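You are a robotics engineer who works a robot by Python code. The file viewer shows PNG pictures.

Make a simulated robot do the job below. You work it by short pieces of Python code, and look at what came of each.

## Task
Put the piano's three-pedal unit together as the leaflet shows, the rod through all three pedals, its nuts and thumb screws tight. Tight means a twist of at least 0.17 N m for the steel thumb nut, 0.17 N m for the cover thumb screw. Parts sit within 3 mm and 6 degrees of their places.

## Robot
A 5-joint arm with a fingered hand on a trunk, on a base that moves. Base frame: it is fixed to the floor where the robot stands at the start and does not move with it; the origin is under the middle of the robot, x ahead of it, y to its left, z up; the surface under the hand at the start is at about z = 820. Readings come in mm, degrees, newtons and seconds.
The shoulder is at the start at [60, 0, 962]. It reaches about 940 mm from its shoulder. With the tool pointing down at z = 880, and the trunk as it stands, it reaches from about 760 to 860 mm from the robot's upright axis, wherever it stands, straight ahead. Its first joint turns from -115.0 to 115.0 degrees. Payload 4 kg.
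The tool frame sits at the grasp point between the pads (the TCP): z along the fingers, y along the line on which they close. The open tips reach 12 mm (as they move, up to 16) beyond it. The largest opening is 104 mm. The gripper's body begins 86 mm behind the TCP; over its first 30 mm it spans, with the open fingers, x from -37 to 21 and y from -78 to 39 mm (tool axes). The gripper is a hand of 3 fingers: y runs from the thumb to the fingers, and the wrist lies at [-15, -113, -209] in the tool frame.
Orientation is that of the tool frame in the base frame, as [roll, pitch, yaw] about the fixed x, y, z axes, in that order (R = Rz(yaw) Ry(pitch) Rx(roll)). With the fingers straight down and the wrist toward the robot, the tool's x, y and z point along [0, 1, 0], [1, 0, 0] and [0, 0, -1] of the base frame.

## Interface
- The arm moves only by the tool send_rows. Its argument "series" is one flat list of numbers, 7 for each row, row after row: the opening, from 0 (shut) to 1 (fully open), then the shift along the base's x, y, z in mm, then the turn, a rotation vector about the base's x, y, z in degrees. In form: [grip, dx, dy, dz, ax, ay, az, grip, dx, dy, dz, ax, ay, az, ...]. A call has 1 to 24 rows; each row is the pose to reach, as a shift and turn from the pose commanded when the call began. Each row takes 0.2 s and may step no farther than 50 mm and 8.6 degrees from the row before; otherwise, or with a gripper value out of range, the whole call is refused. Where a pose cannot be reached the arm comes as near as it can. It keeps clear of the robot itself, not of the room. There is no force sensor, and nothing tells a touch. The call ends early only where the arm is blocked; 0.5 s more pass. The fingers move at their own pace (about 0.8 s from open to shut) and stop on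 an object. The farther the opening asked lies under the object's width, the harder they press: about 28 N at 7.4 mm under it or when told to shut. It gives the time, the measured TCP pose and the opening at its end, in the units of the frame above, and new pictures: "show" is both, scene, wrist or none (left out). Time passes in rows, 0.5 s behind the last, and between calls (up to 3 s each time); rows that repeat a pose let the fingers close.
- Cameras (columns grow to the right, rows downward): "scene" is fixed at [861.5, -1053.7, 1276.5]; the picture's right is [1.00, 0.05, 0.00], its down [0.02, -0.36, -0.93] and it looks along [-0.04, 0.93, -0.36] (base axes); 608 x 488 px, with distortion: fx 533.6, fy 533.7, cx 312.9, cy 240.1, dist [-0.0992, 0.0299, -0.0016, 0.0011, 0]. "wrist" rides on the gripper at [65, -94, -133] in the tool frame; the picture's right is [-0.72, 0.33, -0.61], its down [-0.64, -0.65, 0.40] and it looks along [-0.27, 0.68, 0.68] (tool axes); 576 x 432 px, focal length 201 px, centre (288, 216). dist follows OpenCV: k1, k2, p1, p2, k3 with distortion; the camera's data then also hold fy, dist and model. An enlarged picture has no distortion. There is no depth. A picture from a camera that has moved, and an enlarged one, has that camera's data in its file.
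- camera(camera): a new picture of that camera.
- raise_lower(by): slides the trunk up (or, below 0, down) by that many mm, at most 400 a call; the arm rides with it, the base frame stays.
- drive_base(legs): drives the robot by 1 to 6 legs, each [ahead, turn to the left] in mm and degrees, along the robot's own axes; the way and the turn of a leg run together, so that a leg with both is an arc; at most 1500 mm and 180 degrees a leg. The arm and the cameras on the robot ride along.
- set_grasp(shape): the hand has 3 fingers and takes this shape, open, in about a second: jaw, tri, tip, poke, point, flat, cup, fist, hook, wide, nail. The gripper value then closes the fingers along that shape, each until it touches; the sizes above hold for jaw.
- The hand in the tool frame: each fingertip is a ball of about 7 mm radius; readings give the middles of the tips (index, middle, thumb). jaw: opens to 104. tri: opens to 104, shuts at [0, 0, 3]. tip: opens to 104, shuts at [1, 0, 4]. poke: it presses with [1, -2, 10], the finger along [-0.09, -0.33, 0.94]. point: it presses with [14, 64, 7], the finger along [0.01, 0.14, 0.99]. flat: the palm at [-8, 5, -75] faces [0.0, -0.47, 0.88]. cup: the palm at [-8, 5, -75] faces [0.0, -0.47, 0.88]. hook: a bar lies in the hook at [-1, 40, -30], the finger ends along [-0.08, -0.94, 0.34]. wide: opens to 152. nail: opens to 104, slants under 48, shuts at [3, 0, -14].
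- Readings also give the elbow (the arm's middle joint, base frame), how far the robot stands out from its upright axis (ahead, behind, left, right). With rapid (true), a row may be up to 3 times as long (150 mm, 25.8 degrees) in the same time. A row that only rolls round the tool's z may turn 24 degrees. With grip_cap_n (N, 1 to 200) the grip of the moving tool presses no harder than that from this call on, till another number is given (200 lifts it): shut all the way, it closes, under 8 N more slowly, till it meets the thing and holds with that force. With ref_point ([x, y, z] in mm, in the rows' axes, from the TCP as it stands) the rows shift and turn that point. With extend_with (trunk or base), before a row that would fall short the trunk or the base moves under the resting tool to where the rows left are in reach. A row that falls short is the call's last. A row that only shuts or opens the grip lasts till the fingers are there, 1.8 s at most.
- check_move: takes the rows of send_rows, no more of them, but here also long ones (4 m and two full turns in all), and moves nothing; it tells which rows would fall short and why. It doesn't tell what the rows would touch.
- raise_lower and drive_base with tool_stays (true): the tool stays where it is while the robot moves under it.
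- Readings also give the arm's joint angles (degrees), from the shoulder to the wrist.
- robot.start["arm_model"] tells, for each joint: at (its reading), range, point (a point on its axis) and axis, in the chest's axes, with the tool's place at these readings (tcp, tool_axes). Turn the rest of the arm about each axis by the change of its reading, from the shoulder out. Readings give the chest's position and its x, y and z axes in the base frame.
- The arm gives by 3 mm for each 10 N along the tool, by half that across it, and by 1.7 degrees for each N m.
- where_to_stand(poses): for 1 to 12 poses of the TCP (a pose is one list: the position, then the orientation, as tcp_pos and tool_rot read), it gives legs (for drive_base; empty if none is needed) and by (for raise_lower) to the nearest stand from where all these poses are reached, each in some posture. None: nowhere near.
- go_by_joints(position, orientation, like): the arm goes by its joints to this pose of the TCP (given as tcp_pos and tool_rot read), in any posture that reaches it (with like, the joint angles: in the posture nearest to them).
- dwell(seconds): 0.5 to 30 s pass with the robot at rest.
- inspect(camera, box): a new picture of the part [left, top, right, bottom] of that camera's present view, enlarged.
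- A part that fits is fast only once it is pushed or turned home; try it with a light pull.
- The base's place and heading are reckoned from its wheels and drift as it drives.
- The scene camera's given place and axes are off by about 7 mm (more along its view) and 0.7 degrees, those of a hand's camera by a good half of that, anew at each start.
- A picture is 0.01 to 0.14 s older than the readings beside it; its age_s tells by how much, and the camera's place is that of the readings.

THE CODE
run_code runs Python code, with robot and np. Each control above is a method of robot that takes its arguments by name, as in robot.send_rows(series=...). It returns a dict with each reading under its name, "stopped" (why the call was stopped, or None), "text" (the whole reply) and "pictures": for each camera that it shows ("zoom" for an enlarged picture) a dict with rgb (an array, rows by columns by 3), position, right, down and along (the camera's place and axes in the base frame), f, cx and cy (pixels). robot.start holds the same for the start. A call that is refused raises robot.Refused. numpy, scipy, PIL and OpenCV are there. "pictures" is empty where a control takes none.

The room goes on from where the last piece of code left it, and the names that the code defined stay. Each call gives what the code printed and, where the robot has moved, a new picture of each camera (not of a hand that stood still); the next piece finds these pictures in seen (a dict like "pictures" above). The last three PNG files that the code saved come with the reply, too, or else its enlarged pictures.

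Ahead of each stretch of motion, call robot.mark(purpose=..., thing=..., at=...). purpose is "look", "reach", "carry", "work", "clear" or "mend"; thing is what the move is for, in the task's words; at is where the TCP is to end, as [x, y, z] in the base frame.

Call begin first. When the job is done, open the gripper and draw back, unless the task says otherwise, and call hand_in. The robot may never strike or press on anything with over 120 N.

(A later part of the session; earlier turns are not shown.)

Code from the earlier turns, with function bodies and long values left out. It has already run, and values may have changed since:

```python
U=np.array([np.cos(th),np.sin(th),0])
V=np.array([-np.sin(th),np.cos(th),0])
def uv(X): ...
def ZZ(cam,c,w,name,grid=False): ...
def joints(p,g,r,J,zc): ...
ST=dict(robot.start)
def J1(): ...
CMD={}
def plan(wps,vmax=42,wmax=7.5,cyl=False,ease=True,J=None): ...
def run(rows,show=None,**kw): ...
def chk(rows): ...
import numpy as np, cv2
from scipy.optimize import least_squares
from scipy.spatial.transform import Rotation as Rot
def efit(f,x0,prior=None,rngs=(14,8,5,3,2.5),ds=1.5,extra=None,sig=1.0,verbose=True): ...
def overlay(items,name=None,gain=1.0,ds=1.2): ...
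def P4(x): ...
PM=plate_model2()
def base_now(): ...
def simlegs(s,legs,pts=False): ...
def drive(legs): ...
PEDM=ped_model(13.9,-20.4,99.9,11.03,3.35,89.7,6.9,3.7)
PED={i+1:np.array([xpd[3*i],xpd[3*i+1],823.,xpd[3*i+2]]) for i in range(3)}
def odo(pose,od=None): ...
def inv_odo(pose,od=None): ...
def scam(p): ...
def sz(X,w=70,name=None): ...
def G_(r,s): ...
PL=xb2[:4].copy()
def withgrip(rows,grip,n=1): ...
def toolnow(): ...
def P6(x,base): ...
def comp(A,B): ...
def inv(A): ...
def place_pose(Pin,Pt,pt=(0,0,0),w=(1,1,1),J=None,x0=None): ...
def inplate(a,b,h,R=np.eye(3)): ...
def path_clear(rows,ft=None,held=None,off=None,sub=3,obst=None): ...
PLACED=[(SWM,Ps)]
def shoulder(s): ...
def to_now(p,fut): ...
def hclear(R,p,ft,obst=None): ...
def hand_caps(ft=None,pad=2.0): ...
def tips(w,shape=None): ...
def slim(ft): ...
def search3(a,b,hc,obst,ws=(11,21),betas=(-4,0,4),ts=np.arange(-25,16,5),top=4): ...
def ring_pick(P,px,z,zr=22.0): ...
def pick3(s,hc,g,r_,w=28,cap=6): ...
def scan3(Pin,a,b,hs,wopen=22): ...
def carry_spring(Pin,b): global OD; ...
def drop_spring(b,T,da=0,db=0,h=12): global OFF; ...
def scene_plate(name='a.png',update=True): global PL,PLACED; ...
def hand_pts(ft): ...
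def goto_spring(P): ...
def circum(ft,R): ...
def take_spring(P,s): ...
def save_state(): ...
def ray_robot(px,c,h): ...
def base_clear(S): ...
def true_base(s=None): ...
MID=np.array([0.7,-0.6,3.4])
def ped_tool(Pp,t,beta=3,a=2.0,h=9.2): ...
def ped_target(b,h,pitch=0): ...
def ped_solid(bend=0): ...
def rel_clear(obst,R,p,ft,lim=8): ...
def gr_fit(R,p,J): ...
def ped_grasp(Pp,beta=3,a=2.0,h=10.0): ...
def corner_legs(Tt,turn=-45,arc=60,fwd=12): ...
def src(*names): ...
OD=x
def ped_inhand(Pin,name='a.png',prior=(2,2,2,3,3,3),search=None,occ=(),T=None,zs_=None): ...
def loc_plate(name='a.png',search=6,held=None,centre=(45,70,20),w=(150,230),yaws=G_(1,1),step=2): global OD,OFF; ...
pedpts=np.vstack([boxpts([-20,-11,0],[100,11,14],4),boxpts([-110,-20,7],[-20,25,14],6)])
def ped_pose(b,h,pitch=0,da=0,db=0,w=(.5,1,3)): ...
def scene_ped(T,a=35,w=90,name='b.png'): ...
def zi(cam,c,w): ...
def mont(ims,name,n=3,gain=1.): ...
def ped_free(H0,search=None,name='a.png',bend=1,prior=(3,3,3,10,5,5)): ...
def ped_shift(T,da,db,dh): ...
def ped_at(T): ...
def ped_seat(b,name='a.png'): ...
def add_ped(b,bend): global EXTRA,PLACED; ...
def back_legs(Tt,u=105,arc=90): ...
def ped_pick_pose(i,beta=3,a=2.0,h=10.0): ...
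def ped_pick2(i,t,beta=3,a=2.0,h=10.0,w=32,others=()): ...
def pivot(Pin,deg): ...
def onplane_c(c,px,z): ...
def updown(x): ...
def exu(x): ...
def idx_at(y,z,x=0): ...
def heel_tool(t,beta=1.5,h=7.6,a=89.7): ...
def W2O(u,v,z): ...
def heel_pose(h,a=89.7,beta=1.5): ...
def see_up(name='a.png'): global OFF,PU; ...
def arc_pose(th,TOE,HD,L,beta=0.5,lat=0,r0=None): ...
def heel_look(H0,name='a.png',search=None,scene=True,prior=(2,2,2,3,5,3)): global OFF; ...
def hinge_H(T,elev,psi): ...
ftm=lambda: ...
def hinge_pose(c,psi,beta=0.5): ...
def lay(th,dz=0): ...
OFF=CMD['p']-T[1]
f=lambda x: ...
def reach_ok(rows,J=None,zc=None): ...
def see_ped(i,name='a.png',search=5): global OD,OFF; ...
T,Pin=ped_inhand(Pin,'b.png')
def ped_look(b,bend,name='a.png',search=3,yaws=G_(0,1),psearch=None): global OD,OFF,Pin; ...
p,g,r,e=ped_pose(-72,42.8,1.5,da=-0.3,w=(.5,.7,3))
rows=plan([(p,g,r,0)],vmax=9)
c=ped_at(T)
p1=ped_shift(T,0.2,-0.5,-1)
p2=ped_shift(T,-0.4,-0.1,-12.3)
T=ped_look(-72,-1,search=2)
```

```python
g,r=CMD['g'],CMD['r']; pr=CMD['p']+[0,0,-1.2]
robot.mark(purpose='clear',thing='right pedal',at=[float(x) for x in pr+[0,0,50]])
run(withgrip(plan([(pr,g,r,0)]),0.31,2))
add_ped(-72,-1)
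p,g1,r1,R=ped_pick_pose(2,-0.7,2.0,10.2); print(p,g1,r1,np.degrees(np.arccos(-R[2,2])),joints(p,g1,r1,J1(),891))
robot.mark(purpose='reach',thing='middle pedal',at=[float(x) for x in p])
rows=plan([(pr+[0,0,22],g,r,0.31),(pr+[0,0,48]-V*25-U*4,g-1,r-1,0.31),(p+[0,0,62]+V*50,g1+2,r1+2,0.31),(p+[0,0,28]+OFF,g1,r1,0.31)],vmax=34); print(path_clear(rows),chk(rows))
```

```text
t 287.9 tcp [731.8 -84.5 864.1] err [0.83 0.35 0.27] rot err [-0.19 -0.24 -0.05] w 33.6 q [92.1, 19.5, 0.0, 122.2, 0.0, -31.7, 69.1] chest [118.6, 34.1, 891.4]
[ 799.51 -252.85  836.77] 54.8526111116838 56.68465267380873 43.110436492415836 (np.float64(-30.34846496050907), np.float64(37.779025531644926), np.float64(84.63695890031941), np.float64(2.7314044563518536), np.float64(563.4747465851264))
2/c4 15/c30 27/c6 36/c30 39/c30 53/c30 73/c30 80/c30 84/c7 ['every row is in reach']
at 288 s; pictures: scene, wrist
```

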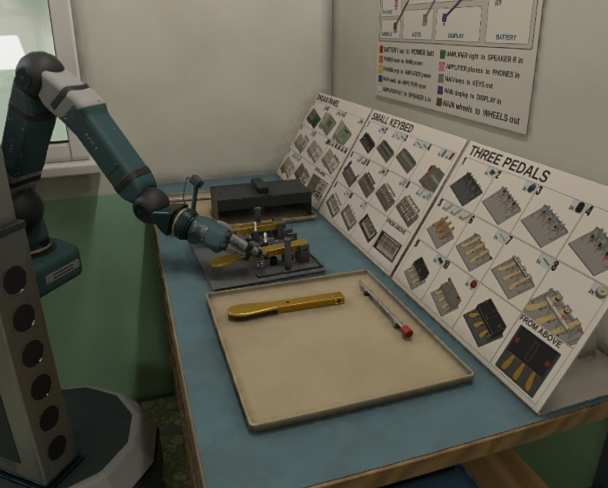

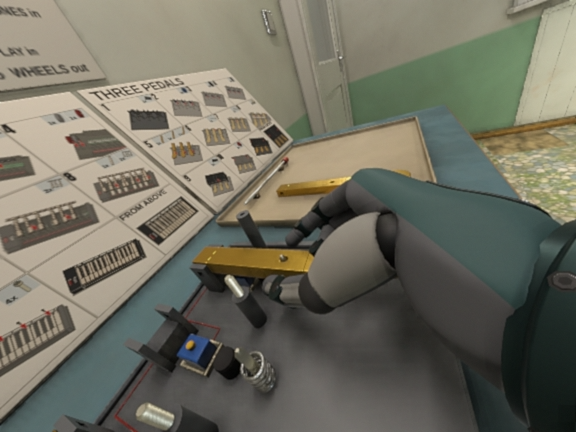

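```python
run(rows)
def ped_scene(b,name='b.png'):
    T=toolnow(); H0=comp(P4(PL),(np.eye(3),np.array([0,b,22.7]))); z=sz(H0[1]+H0[0]@np.array([45,0,7.]),70)
    oth=[(m,P) for m,P in PLACED if np.linalg.norm(P[1]-H0[1])>5]
    f=lambda x:[(scam(z),PEDM,P6(x,H0),[(hand_caps(None,2),inv_odo(T)),(PM,P4(PL))]+oth)]
    x=efit(f,np.zeros(6),prior=np.array([.5,.1,3,1,3,.2]),rngs=(10,6,4,2.5)); overlay(f(x),name); H=comp(inv(P4(PL)),P6(x,H0)); print('seat',H[1],H[0]@[90,0,0]+H[1])
ped_scene(-72)
T=see_ped(2,search=6); Tl=comp(inv(odo(P4(PED[2]))),T); print([Tl[0]@np.array(t)+Tl[1] for t in ST['fingertips']])
```

```text
t 290.3 tcp [ 800.3 -251.4  865.4] err [ 2.53 -0.12  1.34] rot err [ 0.  -0.1  0.1] w 33.6 q [102.2, 35.8, 0.0, 83.2, 0.0, 6.1, 56.7] chest [118.8, 34.1, 891.4]
fit [(142, 0.27)] sd [0.17 0.1  0.13 0.3  0.15 0.19]
seat [ -0.54 -71.99  22.86] [ 89.46 -71.89  23.23]
fit [(224, 0.38), (137, 0.52)] sd [0.3  0.17 0.34 0.07]
OD [ 18.26 -18.5   -1.96  -1.62] [ 0.61 -4.61 -1.52 -0.11] OFF [-3.03  2.13 -1.46]
[array([  4.32, -20.44,  40.3 ]), array([-37.31,   7.48,  70.44]), array([ 3.69, 28.75, 39.14])]
at 290 s; pictures: scene, wrist, b.png, a.png
```

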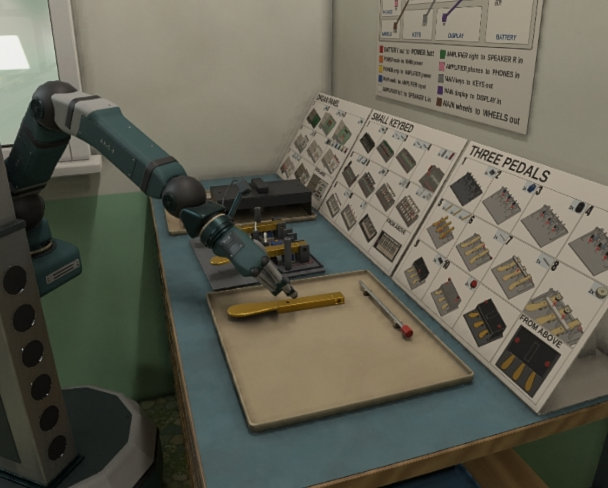

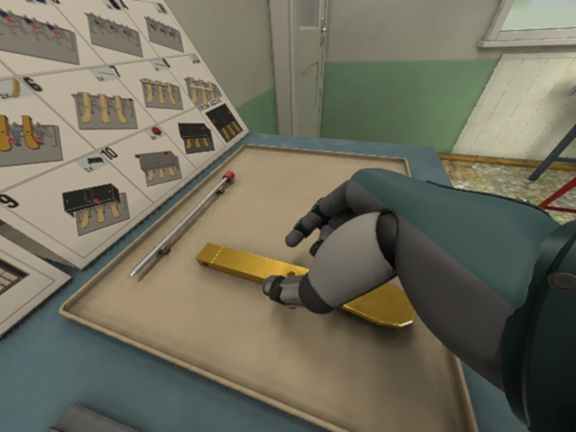

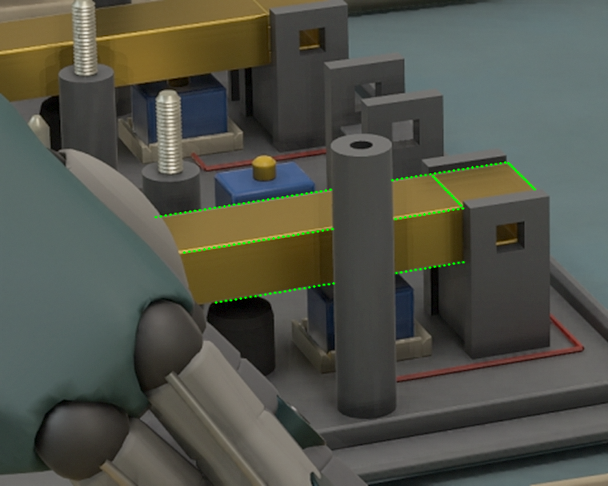

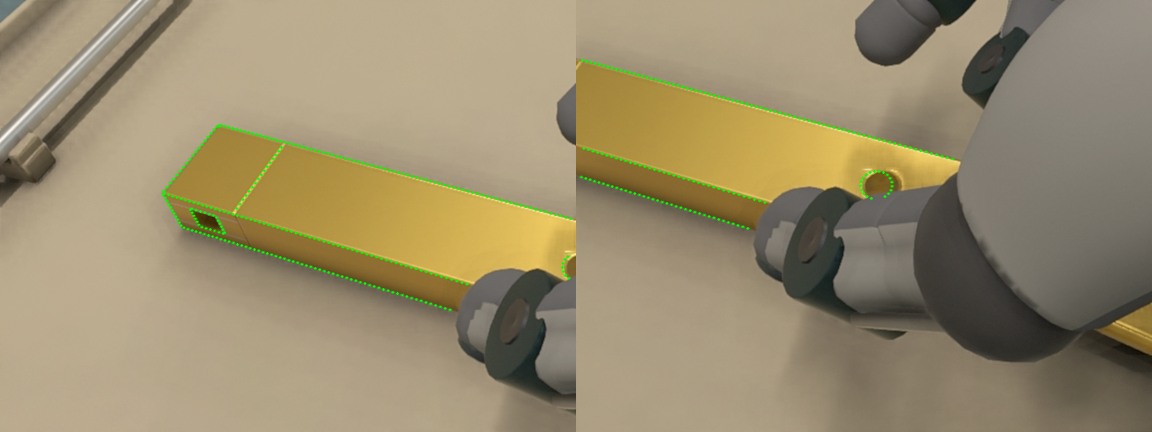

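```python
ODP=np.array([17.0,-13.7,-0.9,-1.52])
p,g,r,R=ped_pick_pose(2,0,2.0,10.0)
run(plan([(p+OFF+[0,0,14],g,r,0.31),(p+OFF,g,r,0.31)],vmax=12))
T=see_ped(2,search=2); Tl=comp(inv(odo(P4(PED[2]))),T); print([Tl[0]@np.array(t)+Tl[1] for t in ST['fingertips']],Tl[0]@MID+Tl[1])
```

```text
t 291.6 tcp [ 797.3 -255.2  836.1] err [0.34 0.21 2.47] rot err [ 0.15 -0.22 -0.13] w 33.6 q [102.6, 38.1, 0.0, 83.8, 0.0, 4.3, 56.6] chest [118.6, 34.1, 891.4]
fit [(236, 0.23), (165, 0.23)] sd [0.17 0.11 0.18 0.05]
OD [ 15.69 -17.78  -1.39  -1.31] [-2.58  0.72  0.57  0.31] OFF [-0.05  1.42 -2.17]
[array([  1.11, -24.03,   9.69]), array([-39.78,   3.93,  40.78]), array([ 2.15, 23.36, 10.5 ])] [ 1.11  0.07 10.15]
at 292 s; pictures: scene, wrist, a.png
```

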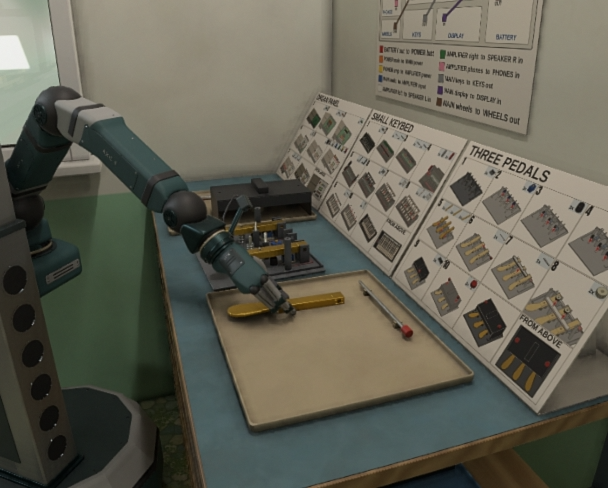

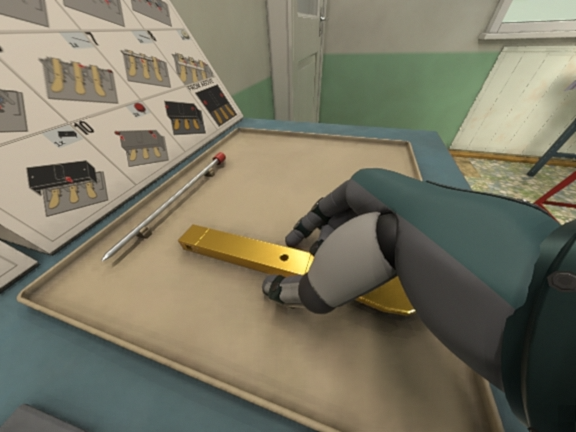

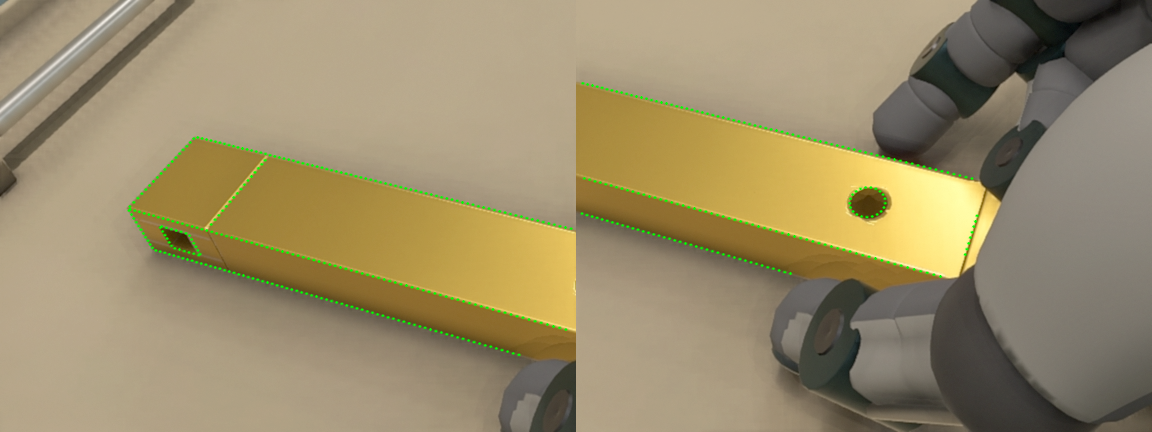

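```python
Pp=odo(P4(PED[2])); p1=CMD['p']+Pp[0]@np.array([1.5,0,-0.7])
rows=plan([(p1,g,r,0.31)]); rows=withgrip(rows,0,3)
run(rows,grip_cap_n=10); print(ST['fingertips'])
T=toolnow(); Pin=comp(inv(T),Pp); print(Rot.from_matrix(Pin[0]).as_euler('xyz',degrees=True))
robot.mark(purpose='carry',thing='middle pedal',at=[float(x) for x in inplate(0,0,35)[1]])
run(plan([(p1+Pp[0]@np.array([5,0,32]),g,r,0)],vmax=8)); print(ST['fingertips'])
T,Pin=ped_inhand(pivot(Pin,-14),search={2:G_(2,1),3:G_(4,2),4:G_(6,2),5:G_(4,1)}); print(Pin[1],Rot.from_matrix(Pin[0]).as_euler('xyz',degrees=True))
H=inv_odo(comp(T,Pin)); print('heel',uv(H[0]@[100,0,0]+H[1]))
```

```text
t 292.9 tcp [ 799.5 -255.2  835.3] err [ 1.12 -0.26  2.37] rot err [-0.03 -0.38 -0.32] w 18.5 q [102.5, 38.3, 0.0, 83.6, 0.0, 4.2, 56.6] chest [118.6, 34.2, 891.4]
[[-0.4, 16.4, 4.3], [-8.9, -4.1, -46.8], [2.3, -17.2, 3.4]]
[-179.6   -42.51   -0.49]
t 294.4 tcp [ 803.9 -254.   866.5] err [ 0.76 -0.6   1.57] rot err [ 0.22 -0.2  -0.33] w 17.5 q [102.3, 36.7, 0.0, 80.8, 0.0, 8.7, 56.6] chest [118.9, 34.0, 891.4]
[[-0.4, 16.4, 4.3], [-9.4, -2.8, -57.7], [0.8, -16.2, 2.4]]
fit [(234, 0.11), (154, 0.09)] sd [0.18 0.21 0.26 0.24 0.14 0.11]
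in hand change [-0.16 -0.87 -0.99  0.03 -0.85  2.41]
tips on pedal [array([  3.18, -16.29,   9.04]), array([ 3.86, 16.32, 11.04])]
[-10.07   0.26   6.11] [-175.84  -55.56   -4.89]
heel [ 743.89 -505.96  834.01]
at 294 s; pictures: scene, wrist, a.png
```

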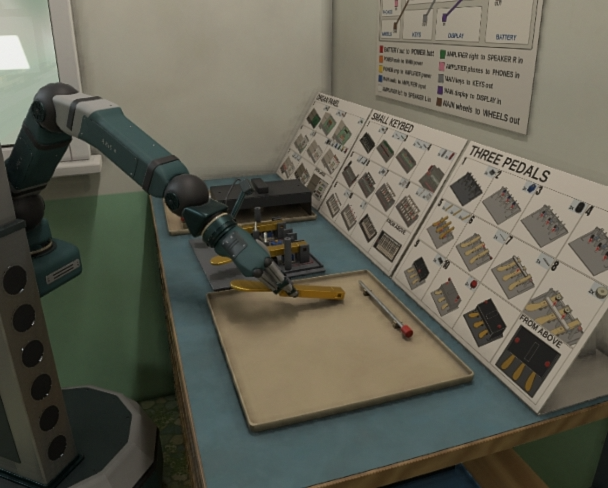

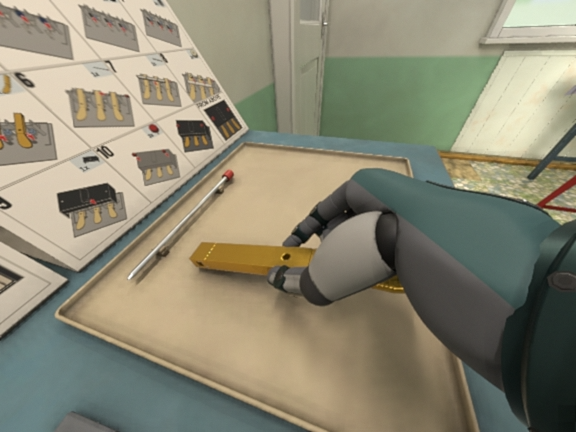

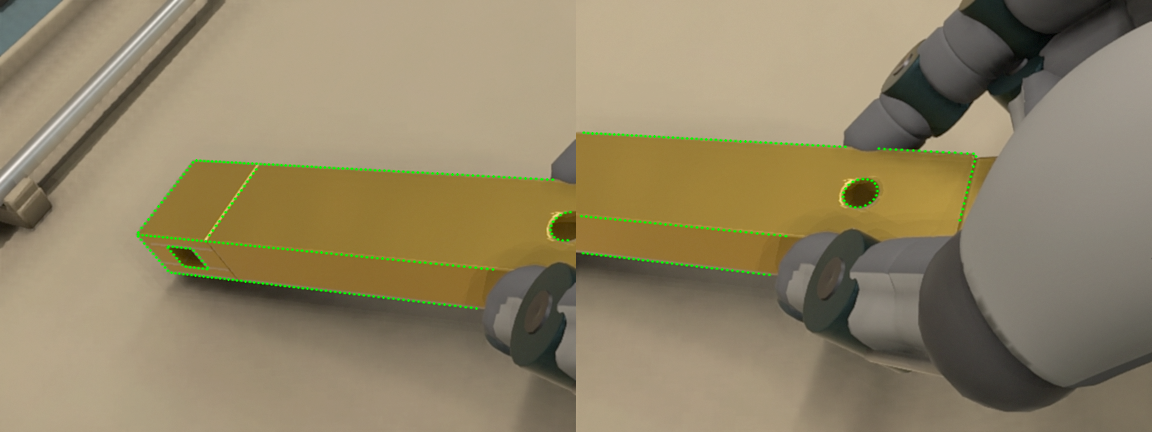

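```python
ODT=OD.copy(); OD=ODP.copy()
def err_d(d,a=0): e=simlegs(base_now(),[[d,a]]); return place_pose(Pin,ped_target(0,23,1.0),(0,0,0),(1,1,1),shoulder(e)),e
d=least_squares(lambda d:err_d(d[0])[0][4][2],[50.],diff_step=1e-3).x[0]; (p,g,r,R,err),e=err_d(d); print(d,p,g,r,err,true_base(e),base_clear([e]))
ph=to_now(p+[0,0,62],e); p0=CMD['p']
rows=plan([(p0+[0,0,30],CMD['g']+3,CMD['r']+4,0),(p0+[0,0,62]+(ph-p0)*[.3,.3,0],g,r,0),(ph,g,r,0)],vmax=28); print(len(rows),chk(rows),path_clear(rows,held=(Pin,pedpts)))
```

```text
75.13285659547235 [706.5  -17.81 861.96] 64.0154634834736 68.33443170797933 [-0.  0. -0.] [147.41  52.51  52.17] (15, 70)
11 ['every row is in reach'] 95/c11/99 99/c-1/99 99/c-1/99 94/c11/95 81/c30/75 71/c30/52 65/c6/33 57/c6/25 55/c6/25 53/c0/25 52/c0/32
at 294 s; pictures: scene, wrist
```

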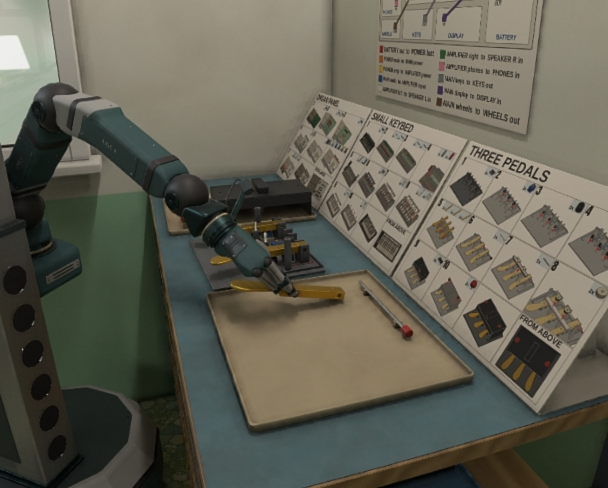

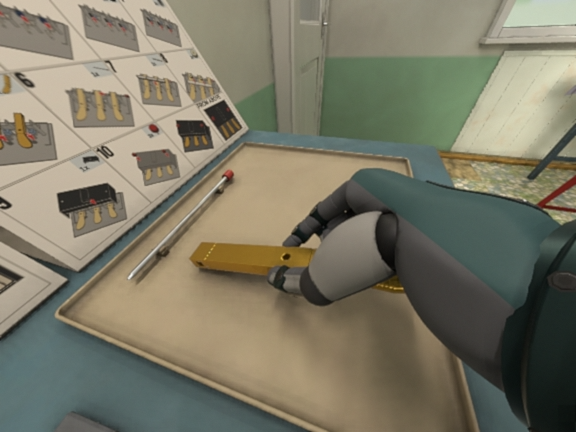

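```python
run(rows); print(ST['fingertips'])
T=ped_look(0,0,search=4,psearch={6:G_(1,1),7:G_(2,2),8:G_(2,1),9:G_(2,1)})
d=least_squares(lambda d:err_d(d[0])[0][4][2],[50.],diff_step=1e-3).x[0]; (p,g,r,R,err),e=err_d(d); print(d,p,g,r,err,true_base(e),base_clear([e]))
```

```text
t 297.2 tcp [683.  -89.4 925.5] err [-0.21 -0.15  1.54] rot err [ 0.04 -0.03  0.05] w 17.6 q [94.1, 5.0, 0.0, 125.1, 0.0, -14.3, 68.4] chest [118.9, 34.0, 891.4]
[[-0.4, 16.4, 4.3], [-9.4, -2.8, -57.7], [1.0, -15.6, 2.6]]
fit [(559, 0.29), (996, 0.34), (0, None), (131, 0.45), (655, 0.36), (249, 0.47)] sd [0.14 0.03 0.12 0.04 0.1  0.13 0.14 0.24 0.08 0.12 0.04 0.04]
OD [ 15.88 -13.48  -0.41  -1.34] [-1.12  0.22  0.49  0.18] in hand [-0.23  0.56  0.22  2.47  0.87 -1.3 ] scene [-0.14 -0.15]
OFF [ 0.2   1.14 -0.59]
part in plate [array([-48.67, -57.81,  85.31]), array([ 41.3 , -59.98,  85.54])] rpy [ 2.36 -0.14 -1.38]
tips on pedal [array([  3.64, -16.37,   9.6 ]), array([ 3.83, 15.7 , 10.27])]
65.61809310897766 [704.99 -17.8  862.24] 66.38348020188343 67.04953837514395 [-0.  0. -0.] [143.99  45.98  51.99] (18, 76)
at 297 s; pictures: scene, wrist, a.png
```

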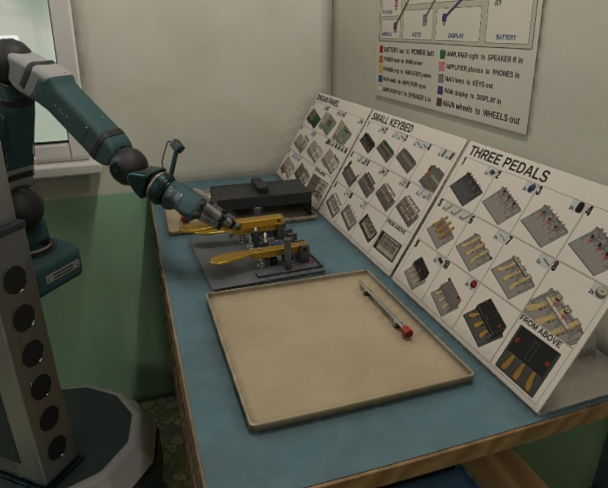

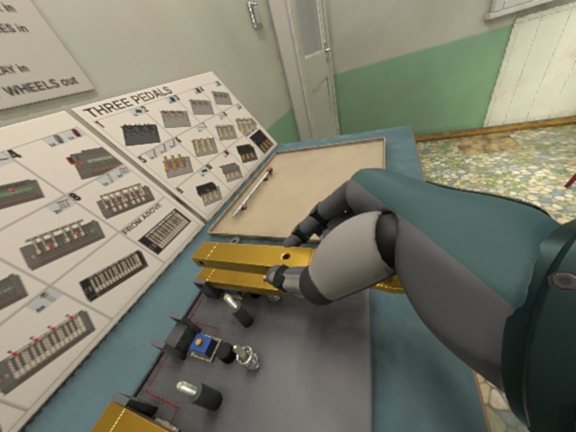

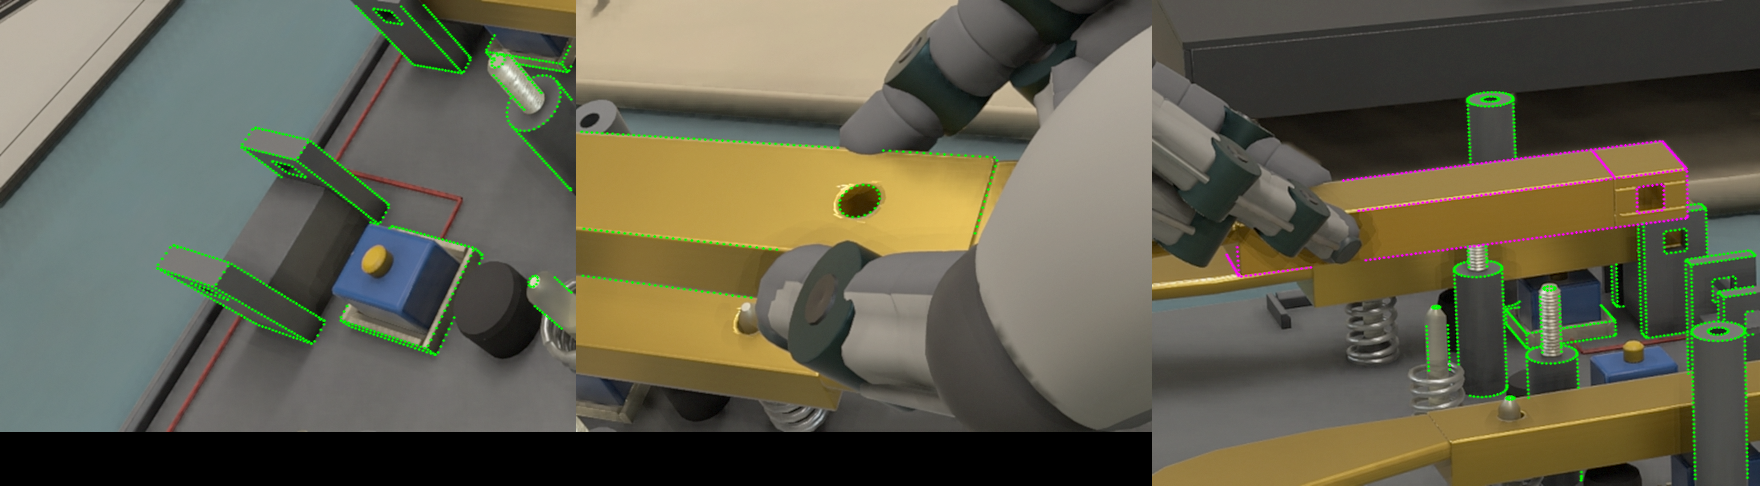

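```python
T,Pin_=ped_inhand(Pin,None)
d=least_squares(lambda d:err_d(d[0])[0][4][2],[50.],diff_step=1e-3).x[0]; Pk=Pin; Pin=Pin_
d2=least_squares(lambda d:err_d(d[0])[0][4][2],[50.],diff_step=1e-3).x[0]; print(d,d2); Pin=Pk
drive([[(d+d2)/2,0]])
T=loc_plate('b.png',6,held=ped_solid(0),centre=(60,0,25),w=(170,280))
p,g,r,e=ped_pose(0,62,1.3,w=(.5,.7,3)); print(p-CMD['p'],g-CMD['g'],r-CMD['r'],e)
rows=plan([(p,g,r,0)],vmax=12); print(path_clear(rows,held=(Pin,pedpts)))
```

```text
fit [(241, 0.12), (152, 0.13)] sd [0.18 0.22 0.26 0.22 0.13 0.11]
in hand change [ 0.25 -0.6  -0.34 -1.22  0.18  0.1 ]
tips on pedal [array([  3.33, -15.98,   9.61]), array([ 3.57, 16.06, 10.96])]
65.61809310897766 62.00190256418461
 t 298.4 base [137.8   96.2   71.92] shoulder [201.4   85.96 891.78] heading 50.623779235128225 tcp [ 644.77 -281.55  923.2 ] w 17.6
fit [(567, 0.25), (891, 0.31)] sd [0.17 0.03 0.14 0.04]
OD [ 16.2  -13.01  -2.15  -1.5 ] [ 0.32  0.46 -1.74 -0.16]
OFF [-0.2   1.6  -0.05]
[  2.44  12.42 -23.74] 2.4296718079506974 -0.5898768834901489 [ 0.38 -0.17  0.03]
33/c30/28 26/c30/24 21/c30/23 19/c30/20
at 298 s; pictures: scene, wrist, b.png
```

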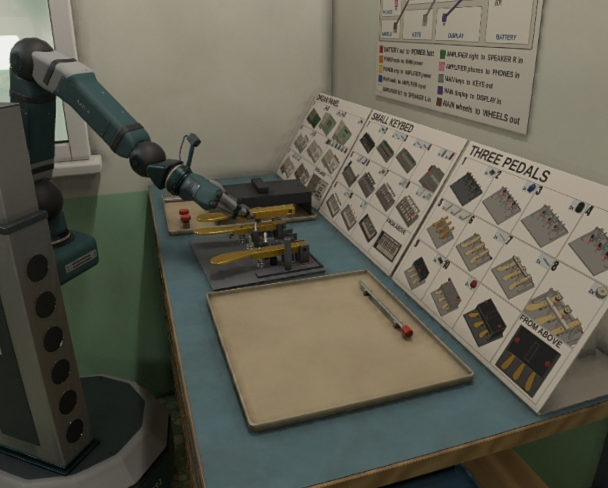

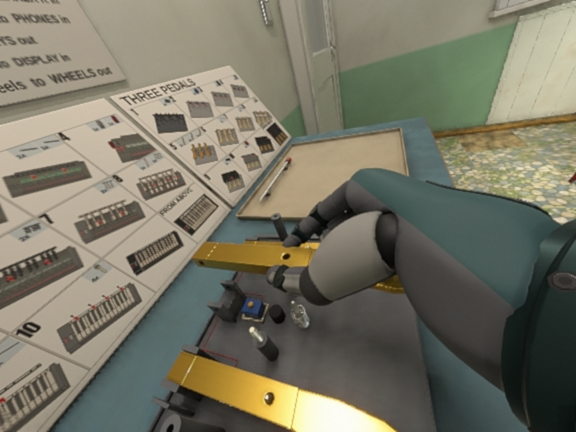

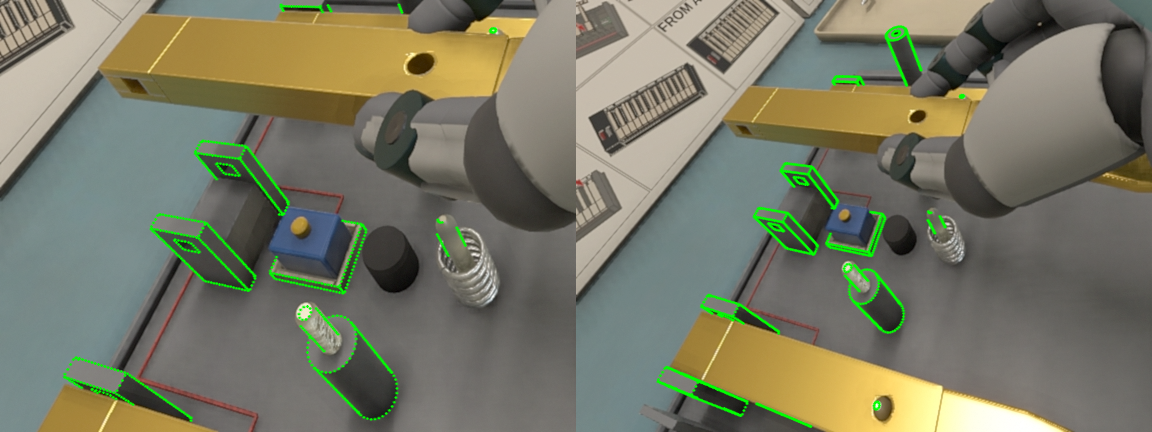

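```python
pb,gb,rb,e=ped_pose(0,44,1.4,da=-0.2,w=(.5,.7,3))
rows=plan([(p,g,r,0),(pb,gb,rb,0)],vmax=12); print(path_clear(rows,held=(Pin,pedpts))); run(rows)
T=ped_look(0,0,search=2,psearch={7:G_(2,2),8:G_(1,1),9:G_(1,1)})
```

```text
33/c30/29 27/c30/26 21/c30/24 17/c30/14 15/c6/6 12/c6/3
t 299.9 tcp [706.3 -17.  881.6] err [ 1.06 -1.25  0.14] rot err [ 0.15 -0.06 -0.27] w 17.6 q [92.9, 10.1, 0.0, 129.0, 0.0, -25.7, 68.0] chest [137.8, 95.8, 891.8]
fit [(404, 0.27), (804, 0.33), (249, 0.39), (132, 0.47), (853, 0.33), (248, 0.61)] sd [0.14 0.03 0.09 0.04 0.1  0.11 0.11 0.19 0.07 0.07 0.03 0.03]
OD [ 15.84 -13.81  -3.72  -1.54] [-0.35 -0.8  -1.57 -0.04] in hand [-0.06 -0.15  0.01 -0.49  0.36  0.08] scene [-0.13 -0.08]
OFF [0.2  2.36 1.24]
part in plate [array([-0.39, -0.07, 44.28]), array([89.58,  0.07, 46.25])] rpy [-0.07 -1.25  0.09]
tips on pedal [array([  3.62, -16.31,   9.48]), array([ 3.85, 15.75, 10.42])]
at 300 s; pictures: scene, wrist, a.png
```

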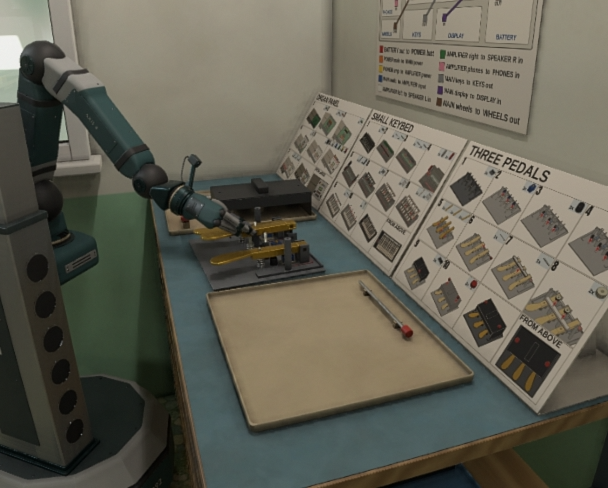

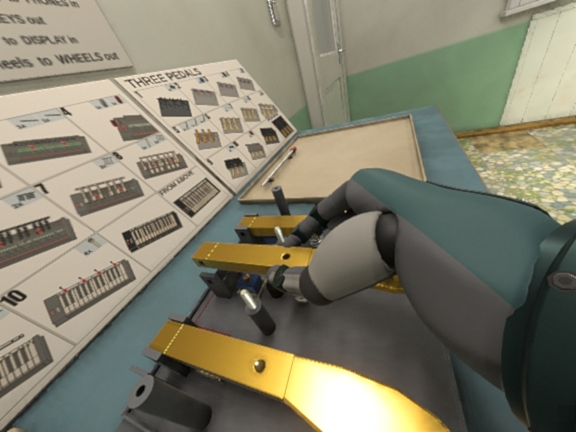

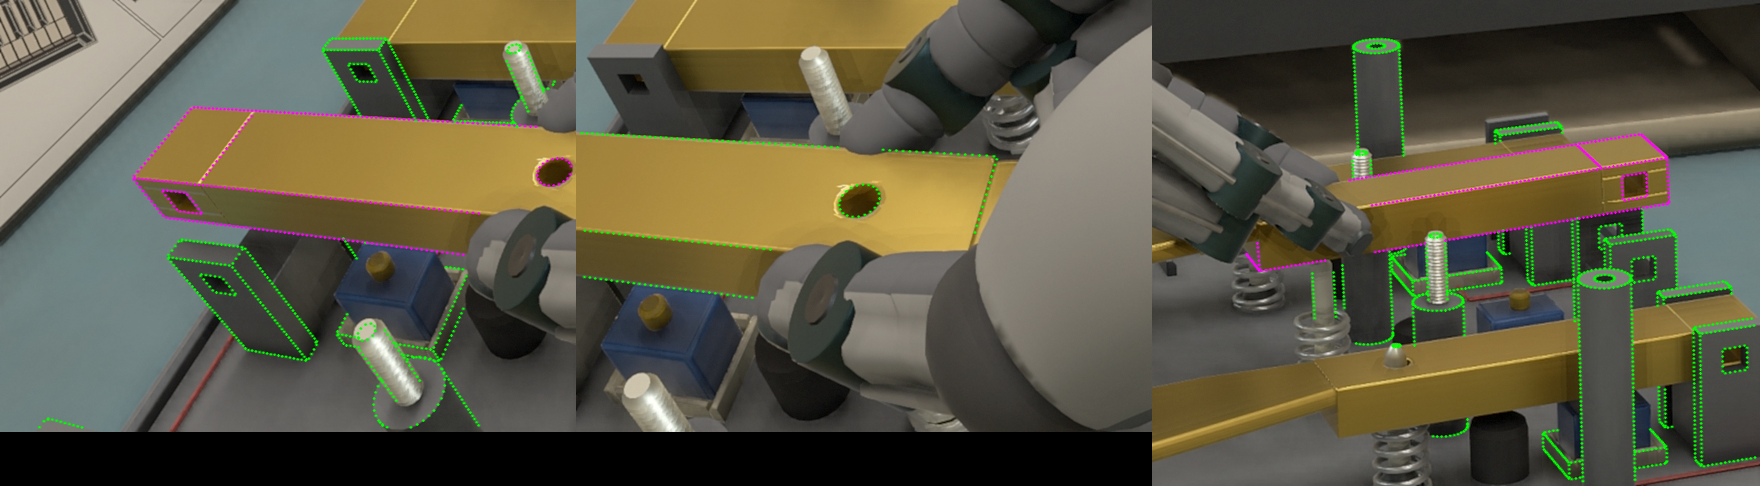

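```python
robot.mark(purpose='work',thing='middle pedal',at=[float(x) for x in CMD['p']+[0,0,-21]])
c=ped_at(T)
p2=ped_shift(T,0.0,0.25,37.2-c[2])
run(plan([(p2,CMD['g'],CMD['r'],0)],vmax=2.4))
T=ped_look(0,0,search=2)
```

```text
t 301.1 tcp [706.1 -16.9 875.3] err [ 0.96 -1.38  0.92] rot err [ 0.15 -0.06 -0.23] w 17.6 q [92.8, 10.9, 0.0, 129.3, 0.0, -26.8, 68.0] chest [137.7, 95.7, 891.8]
fit [(443, 0.35), (836, 0.36), (249, 0.44), (132, 0.54), (857, 0.3), (253, 0.49)] sd [0.14 0.03 0.08 0.04 0.1  0.11 0.11 0.19 0.07 0.07 0.03 0.03]
OD [ 16.73 -12.57  -2.85  -1.51] [0.89 1.25 0.87 0.03] in hand [ 0.04 -0.09  0.06 -0.23 -0.15  0.02] scene [-0.15 -0.08]
OFF [-0.7   0.37  0.  ]
part in plate [array([ 0.05,  0.78, 37.63]), array([90.02,  1.15, 40.02])] rpy [-0.19 -1.52  0.23]
tips on pedal [array([  3.6 , -16.25,   9.34]), array([ 3.84, 15.8 , 10.41])]
at 301 s; pictures: scene, wrist, a.png
```

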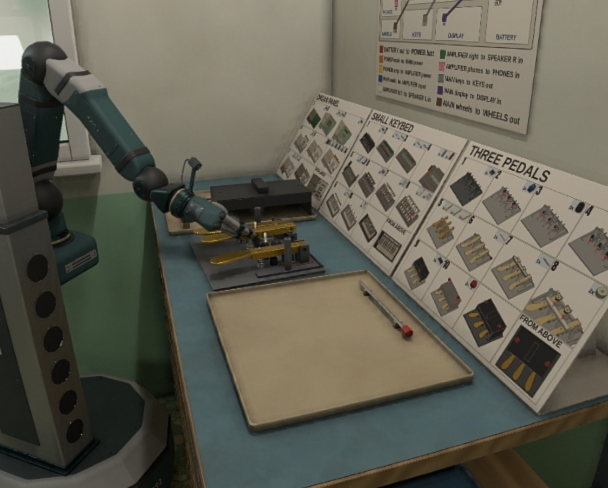

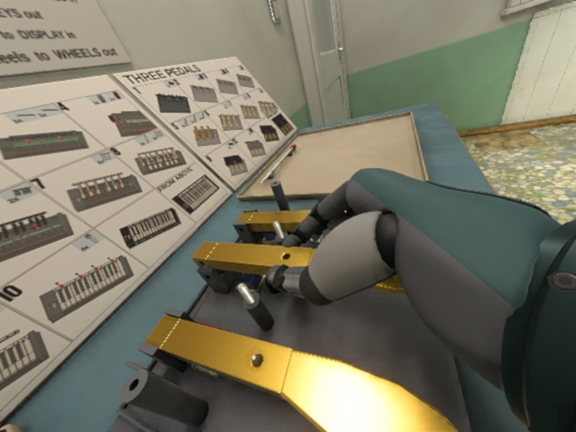

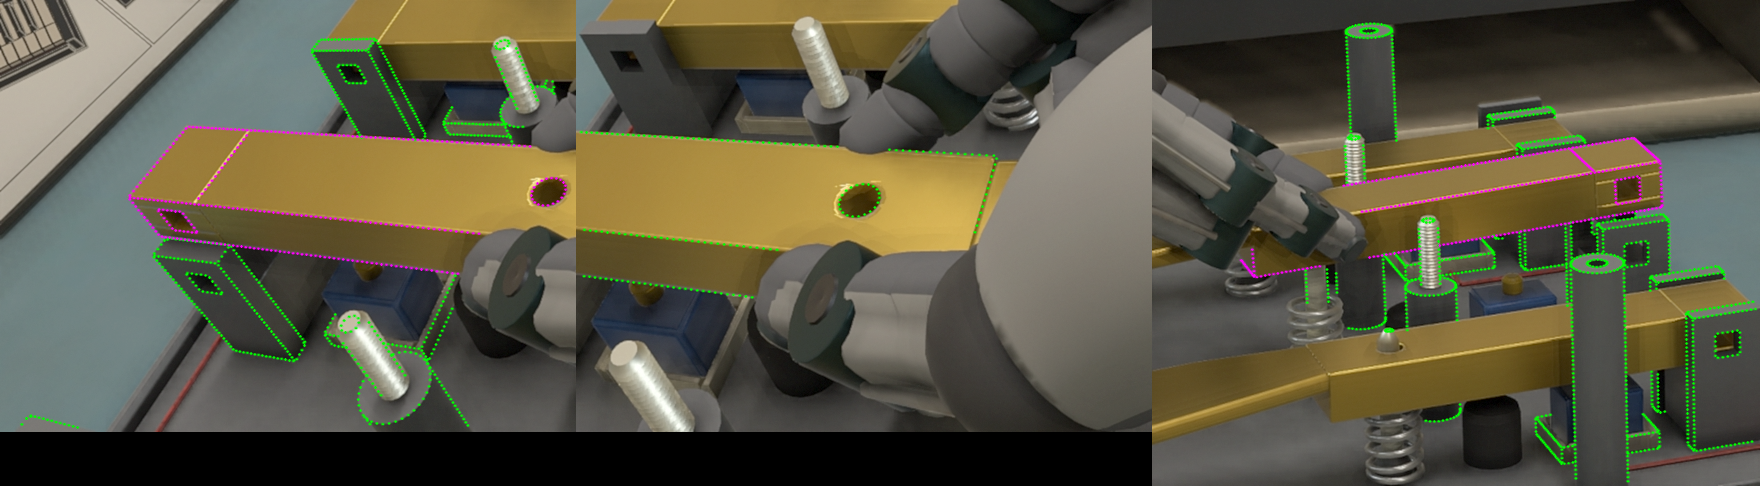

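```python
p1=ped_shift(T,-0.2,-0.75,-0.5); p2=ped_shift(T,-0.2,-0.75,-5)
run(plan([(p1,CMD['g']-.1,CMD['r']+.15,0),(p2,CMD['g']-.1,CMD['r']+.15,0)],vmax=2))
T=ped_look(0,0,search=2)
```

```text
t 302.1 tcp [706.3 -15.8 870.2] err [1.05 0.48 0.82] rot err [-0.02 -0.11 -0.11] w 17.6 q [92.8, 11.6, 0.0, 129.4, 0.0, -27.5, 68.0] chest [137.8, 95.8, 891.8]
fit [(476, 0.35), (869, 0.38), (221, 0.58), (131, 0.58), (820, 0.31), (231, 0.39)] sd [0.13 0.03 0.08 0.04 0.09 0.11 0.11 0.19 0.07 0.08 0.03 0.03]
OD [ 15.76 -13.53  -1.12  -1.51] [-0.97 -0.96  1.73 -0.  ] in hand [ 0.15 -0.2  -0.4   0.16  0.65 -0.28] scene [-0.15 -0.05]
OFF [ 0.15  0.81 -2.13]
part in plate [array([ 0.29,  0.26, 32.64]), array([90.28,  0.07, 33.9 ])] rpy [-0.09 -0.8  -0.12]
tips on pedal [array([  3.42, -16.01,   9.82]), array([ 3.49, 16.05, 10.81])]
at 302 s; pictures: scene, wrist, a.png
```

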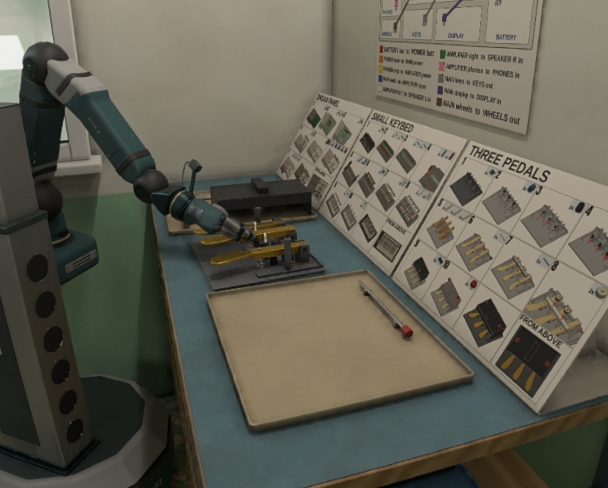

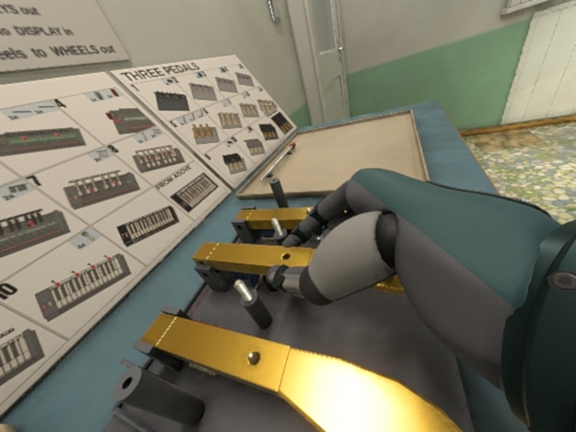

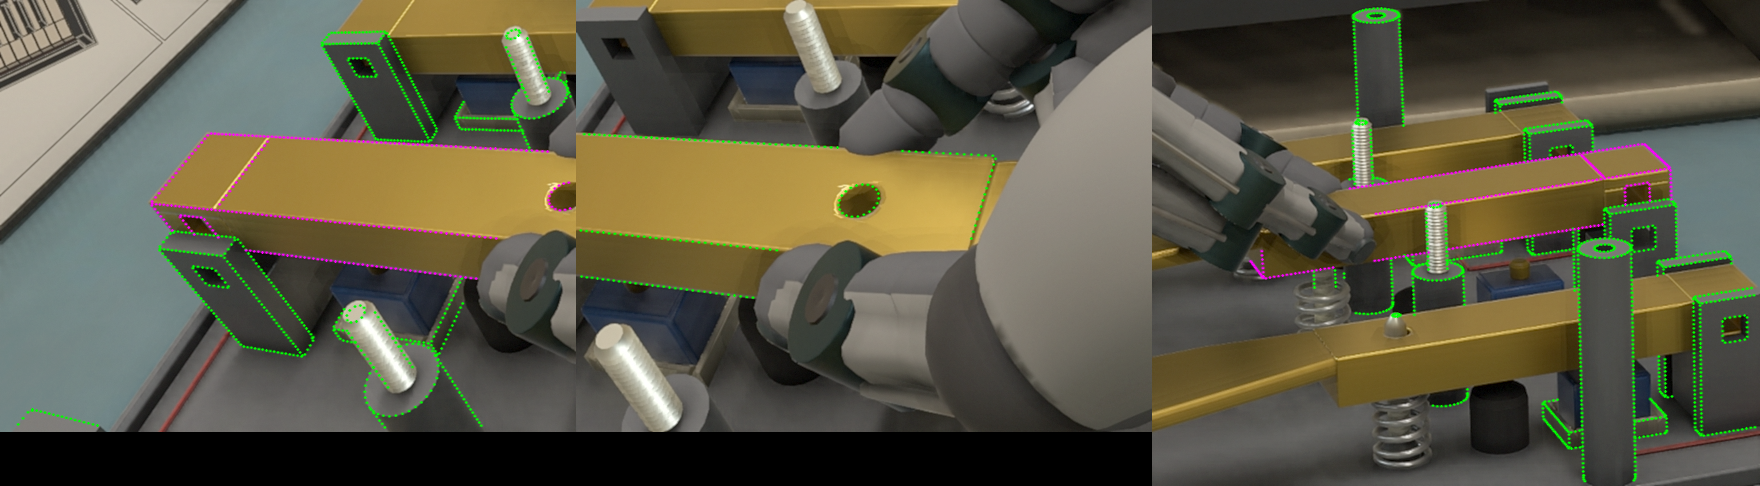

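```python
g,r=CMD['g'],CMD['r']; pr=ped_shift(T,-0.3,0,-9.0)
print(hclear(CMD['R'],pr-OFF,tips(30,'tip')))
rows=withgrip(plan([(pr,g,r,0)],vmax=3),0.29,2); run(rows)
robot.mark(purpose='clear',thing='middle pedal',at=[float(x) for x in pr+[0,0,90]])
add_ped(0,0)
rows=plan([(pr+[0,0,25],g,r,0.29),(pr+[0,0,85],g,r,0.3)],vmax=30); print(path_clear(rows)); run(rows)
T=loc_plate('a.png',2,centre=(70,0,30),w=(170,280))
ped_scene(0)
```

```text
{}
t 304.5 tcp [705.3 -16.8 863.1] err [ 0.33 -0.4   2.72] rot err [-0.06 -0.13 -0.16] w 31.0 q [92.9, 12.7, 0.0, 129.8, 0.0, -29.1, 67.9] chest [137.3, 95.9, 891.8]
2/c4 11/c30 27/c30 49/c30
t 305.9 tcp [705.7 -17.5 948.2] err [ 0.73 -1.1   2.82] rot err [ 0.03 -0.08 -0.  ] w 30.5 q [92.9, 2.8, 0.0, 125.1, 0.0, -14.4, 68.0] chest [137.6, 95.8, 891.8]
fit [(599, 0.32), (853, 0.3)] sd [0.16 0.03 0.15 0.04]
OD [ 18.17 -11.65  -1.73  -1.36] [ 2.41  1.88 -0.6   0.16]
OFF [-1.48 -0.93 -1.62]
fit [(257, 0.44)] sd [0.14 0.1  0.08 0.24 0.1  0.18]
seat [-0.27  0.01 22.74] [89.73  0.17 23.18]
at 306 s; pictures: scene, wrist, a.png, b.png
```

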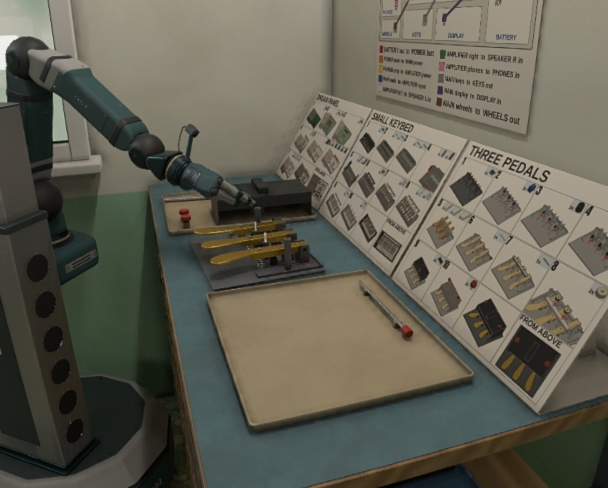

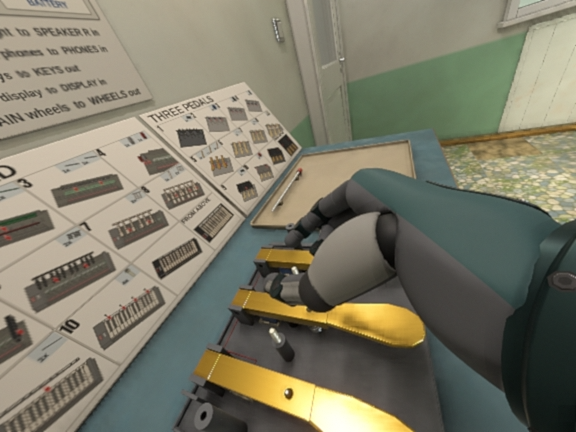

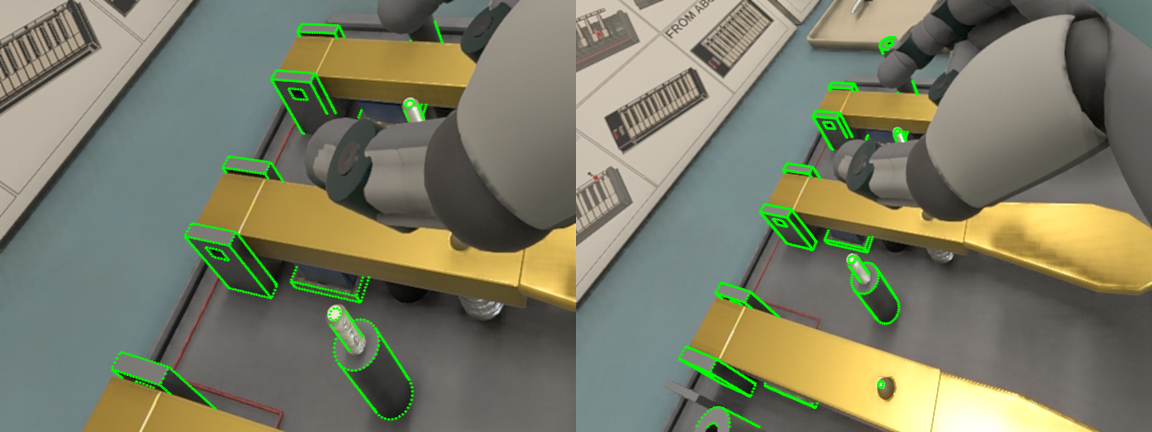

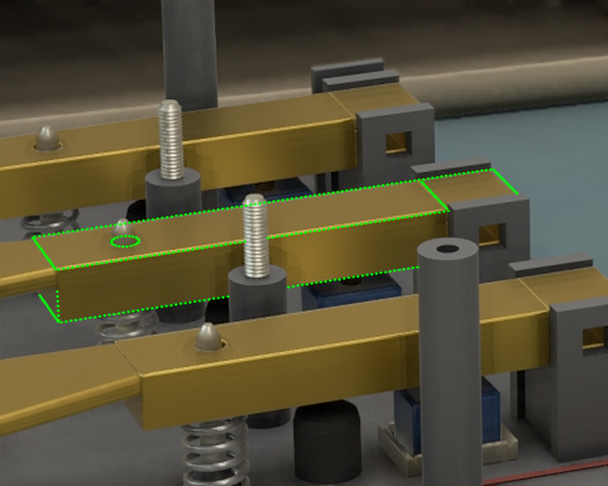

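```python
def save_state_():
    import pickle; pickle.dump({k:globals()[k] for k in ('OD','OFF','PL','CMD','PED')},open('state2.pkl','wb'))
save_state_()
T=toolnow()
zr=[ZZ('scene',(386,309),80,None),ZZ('scene',(400,325),30,None),ZZ('scene',(368,290),30,None),ZZ('wrist',(288,188),60,None)]
mont([z['rgb'] for z in zr],'a.png',2)
```

```text
at 306 s; pictures: a.png
```

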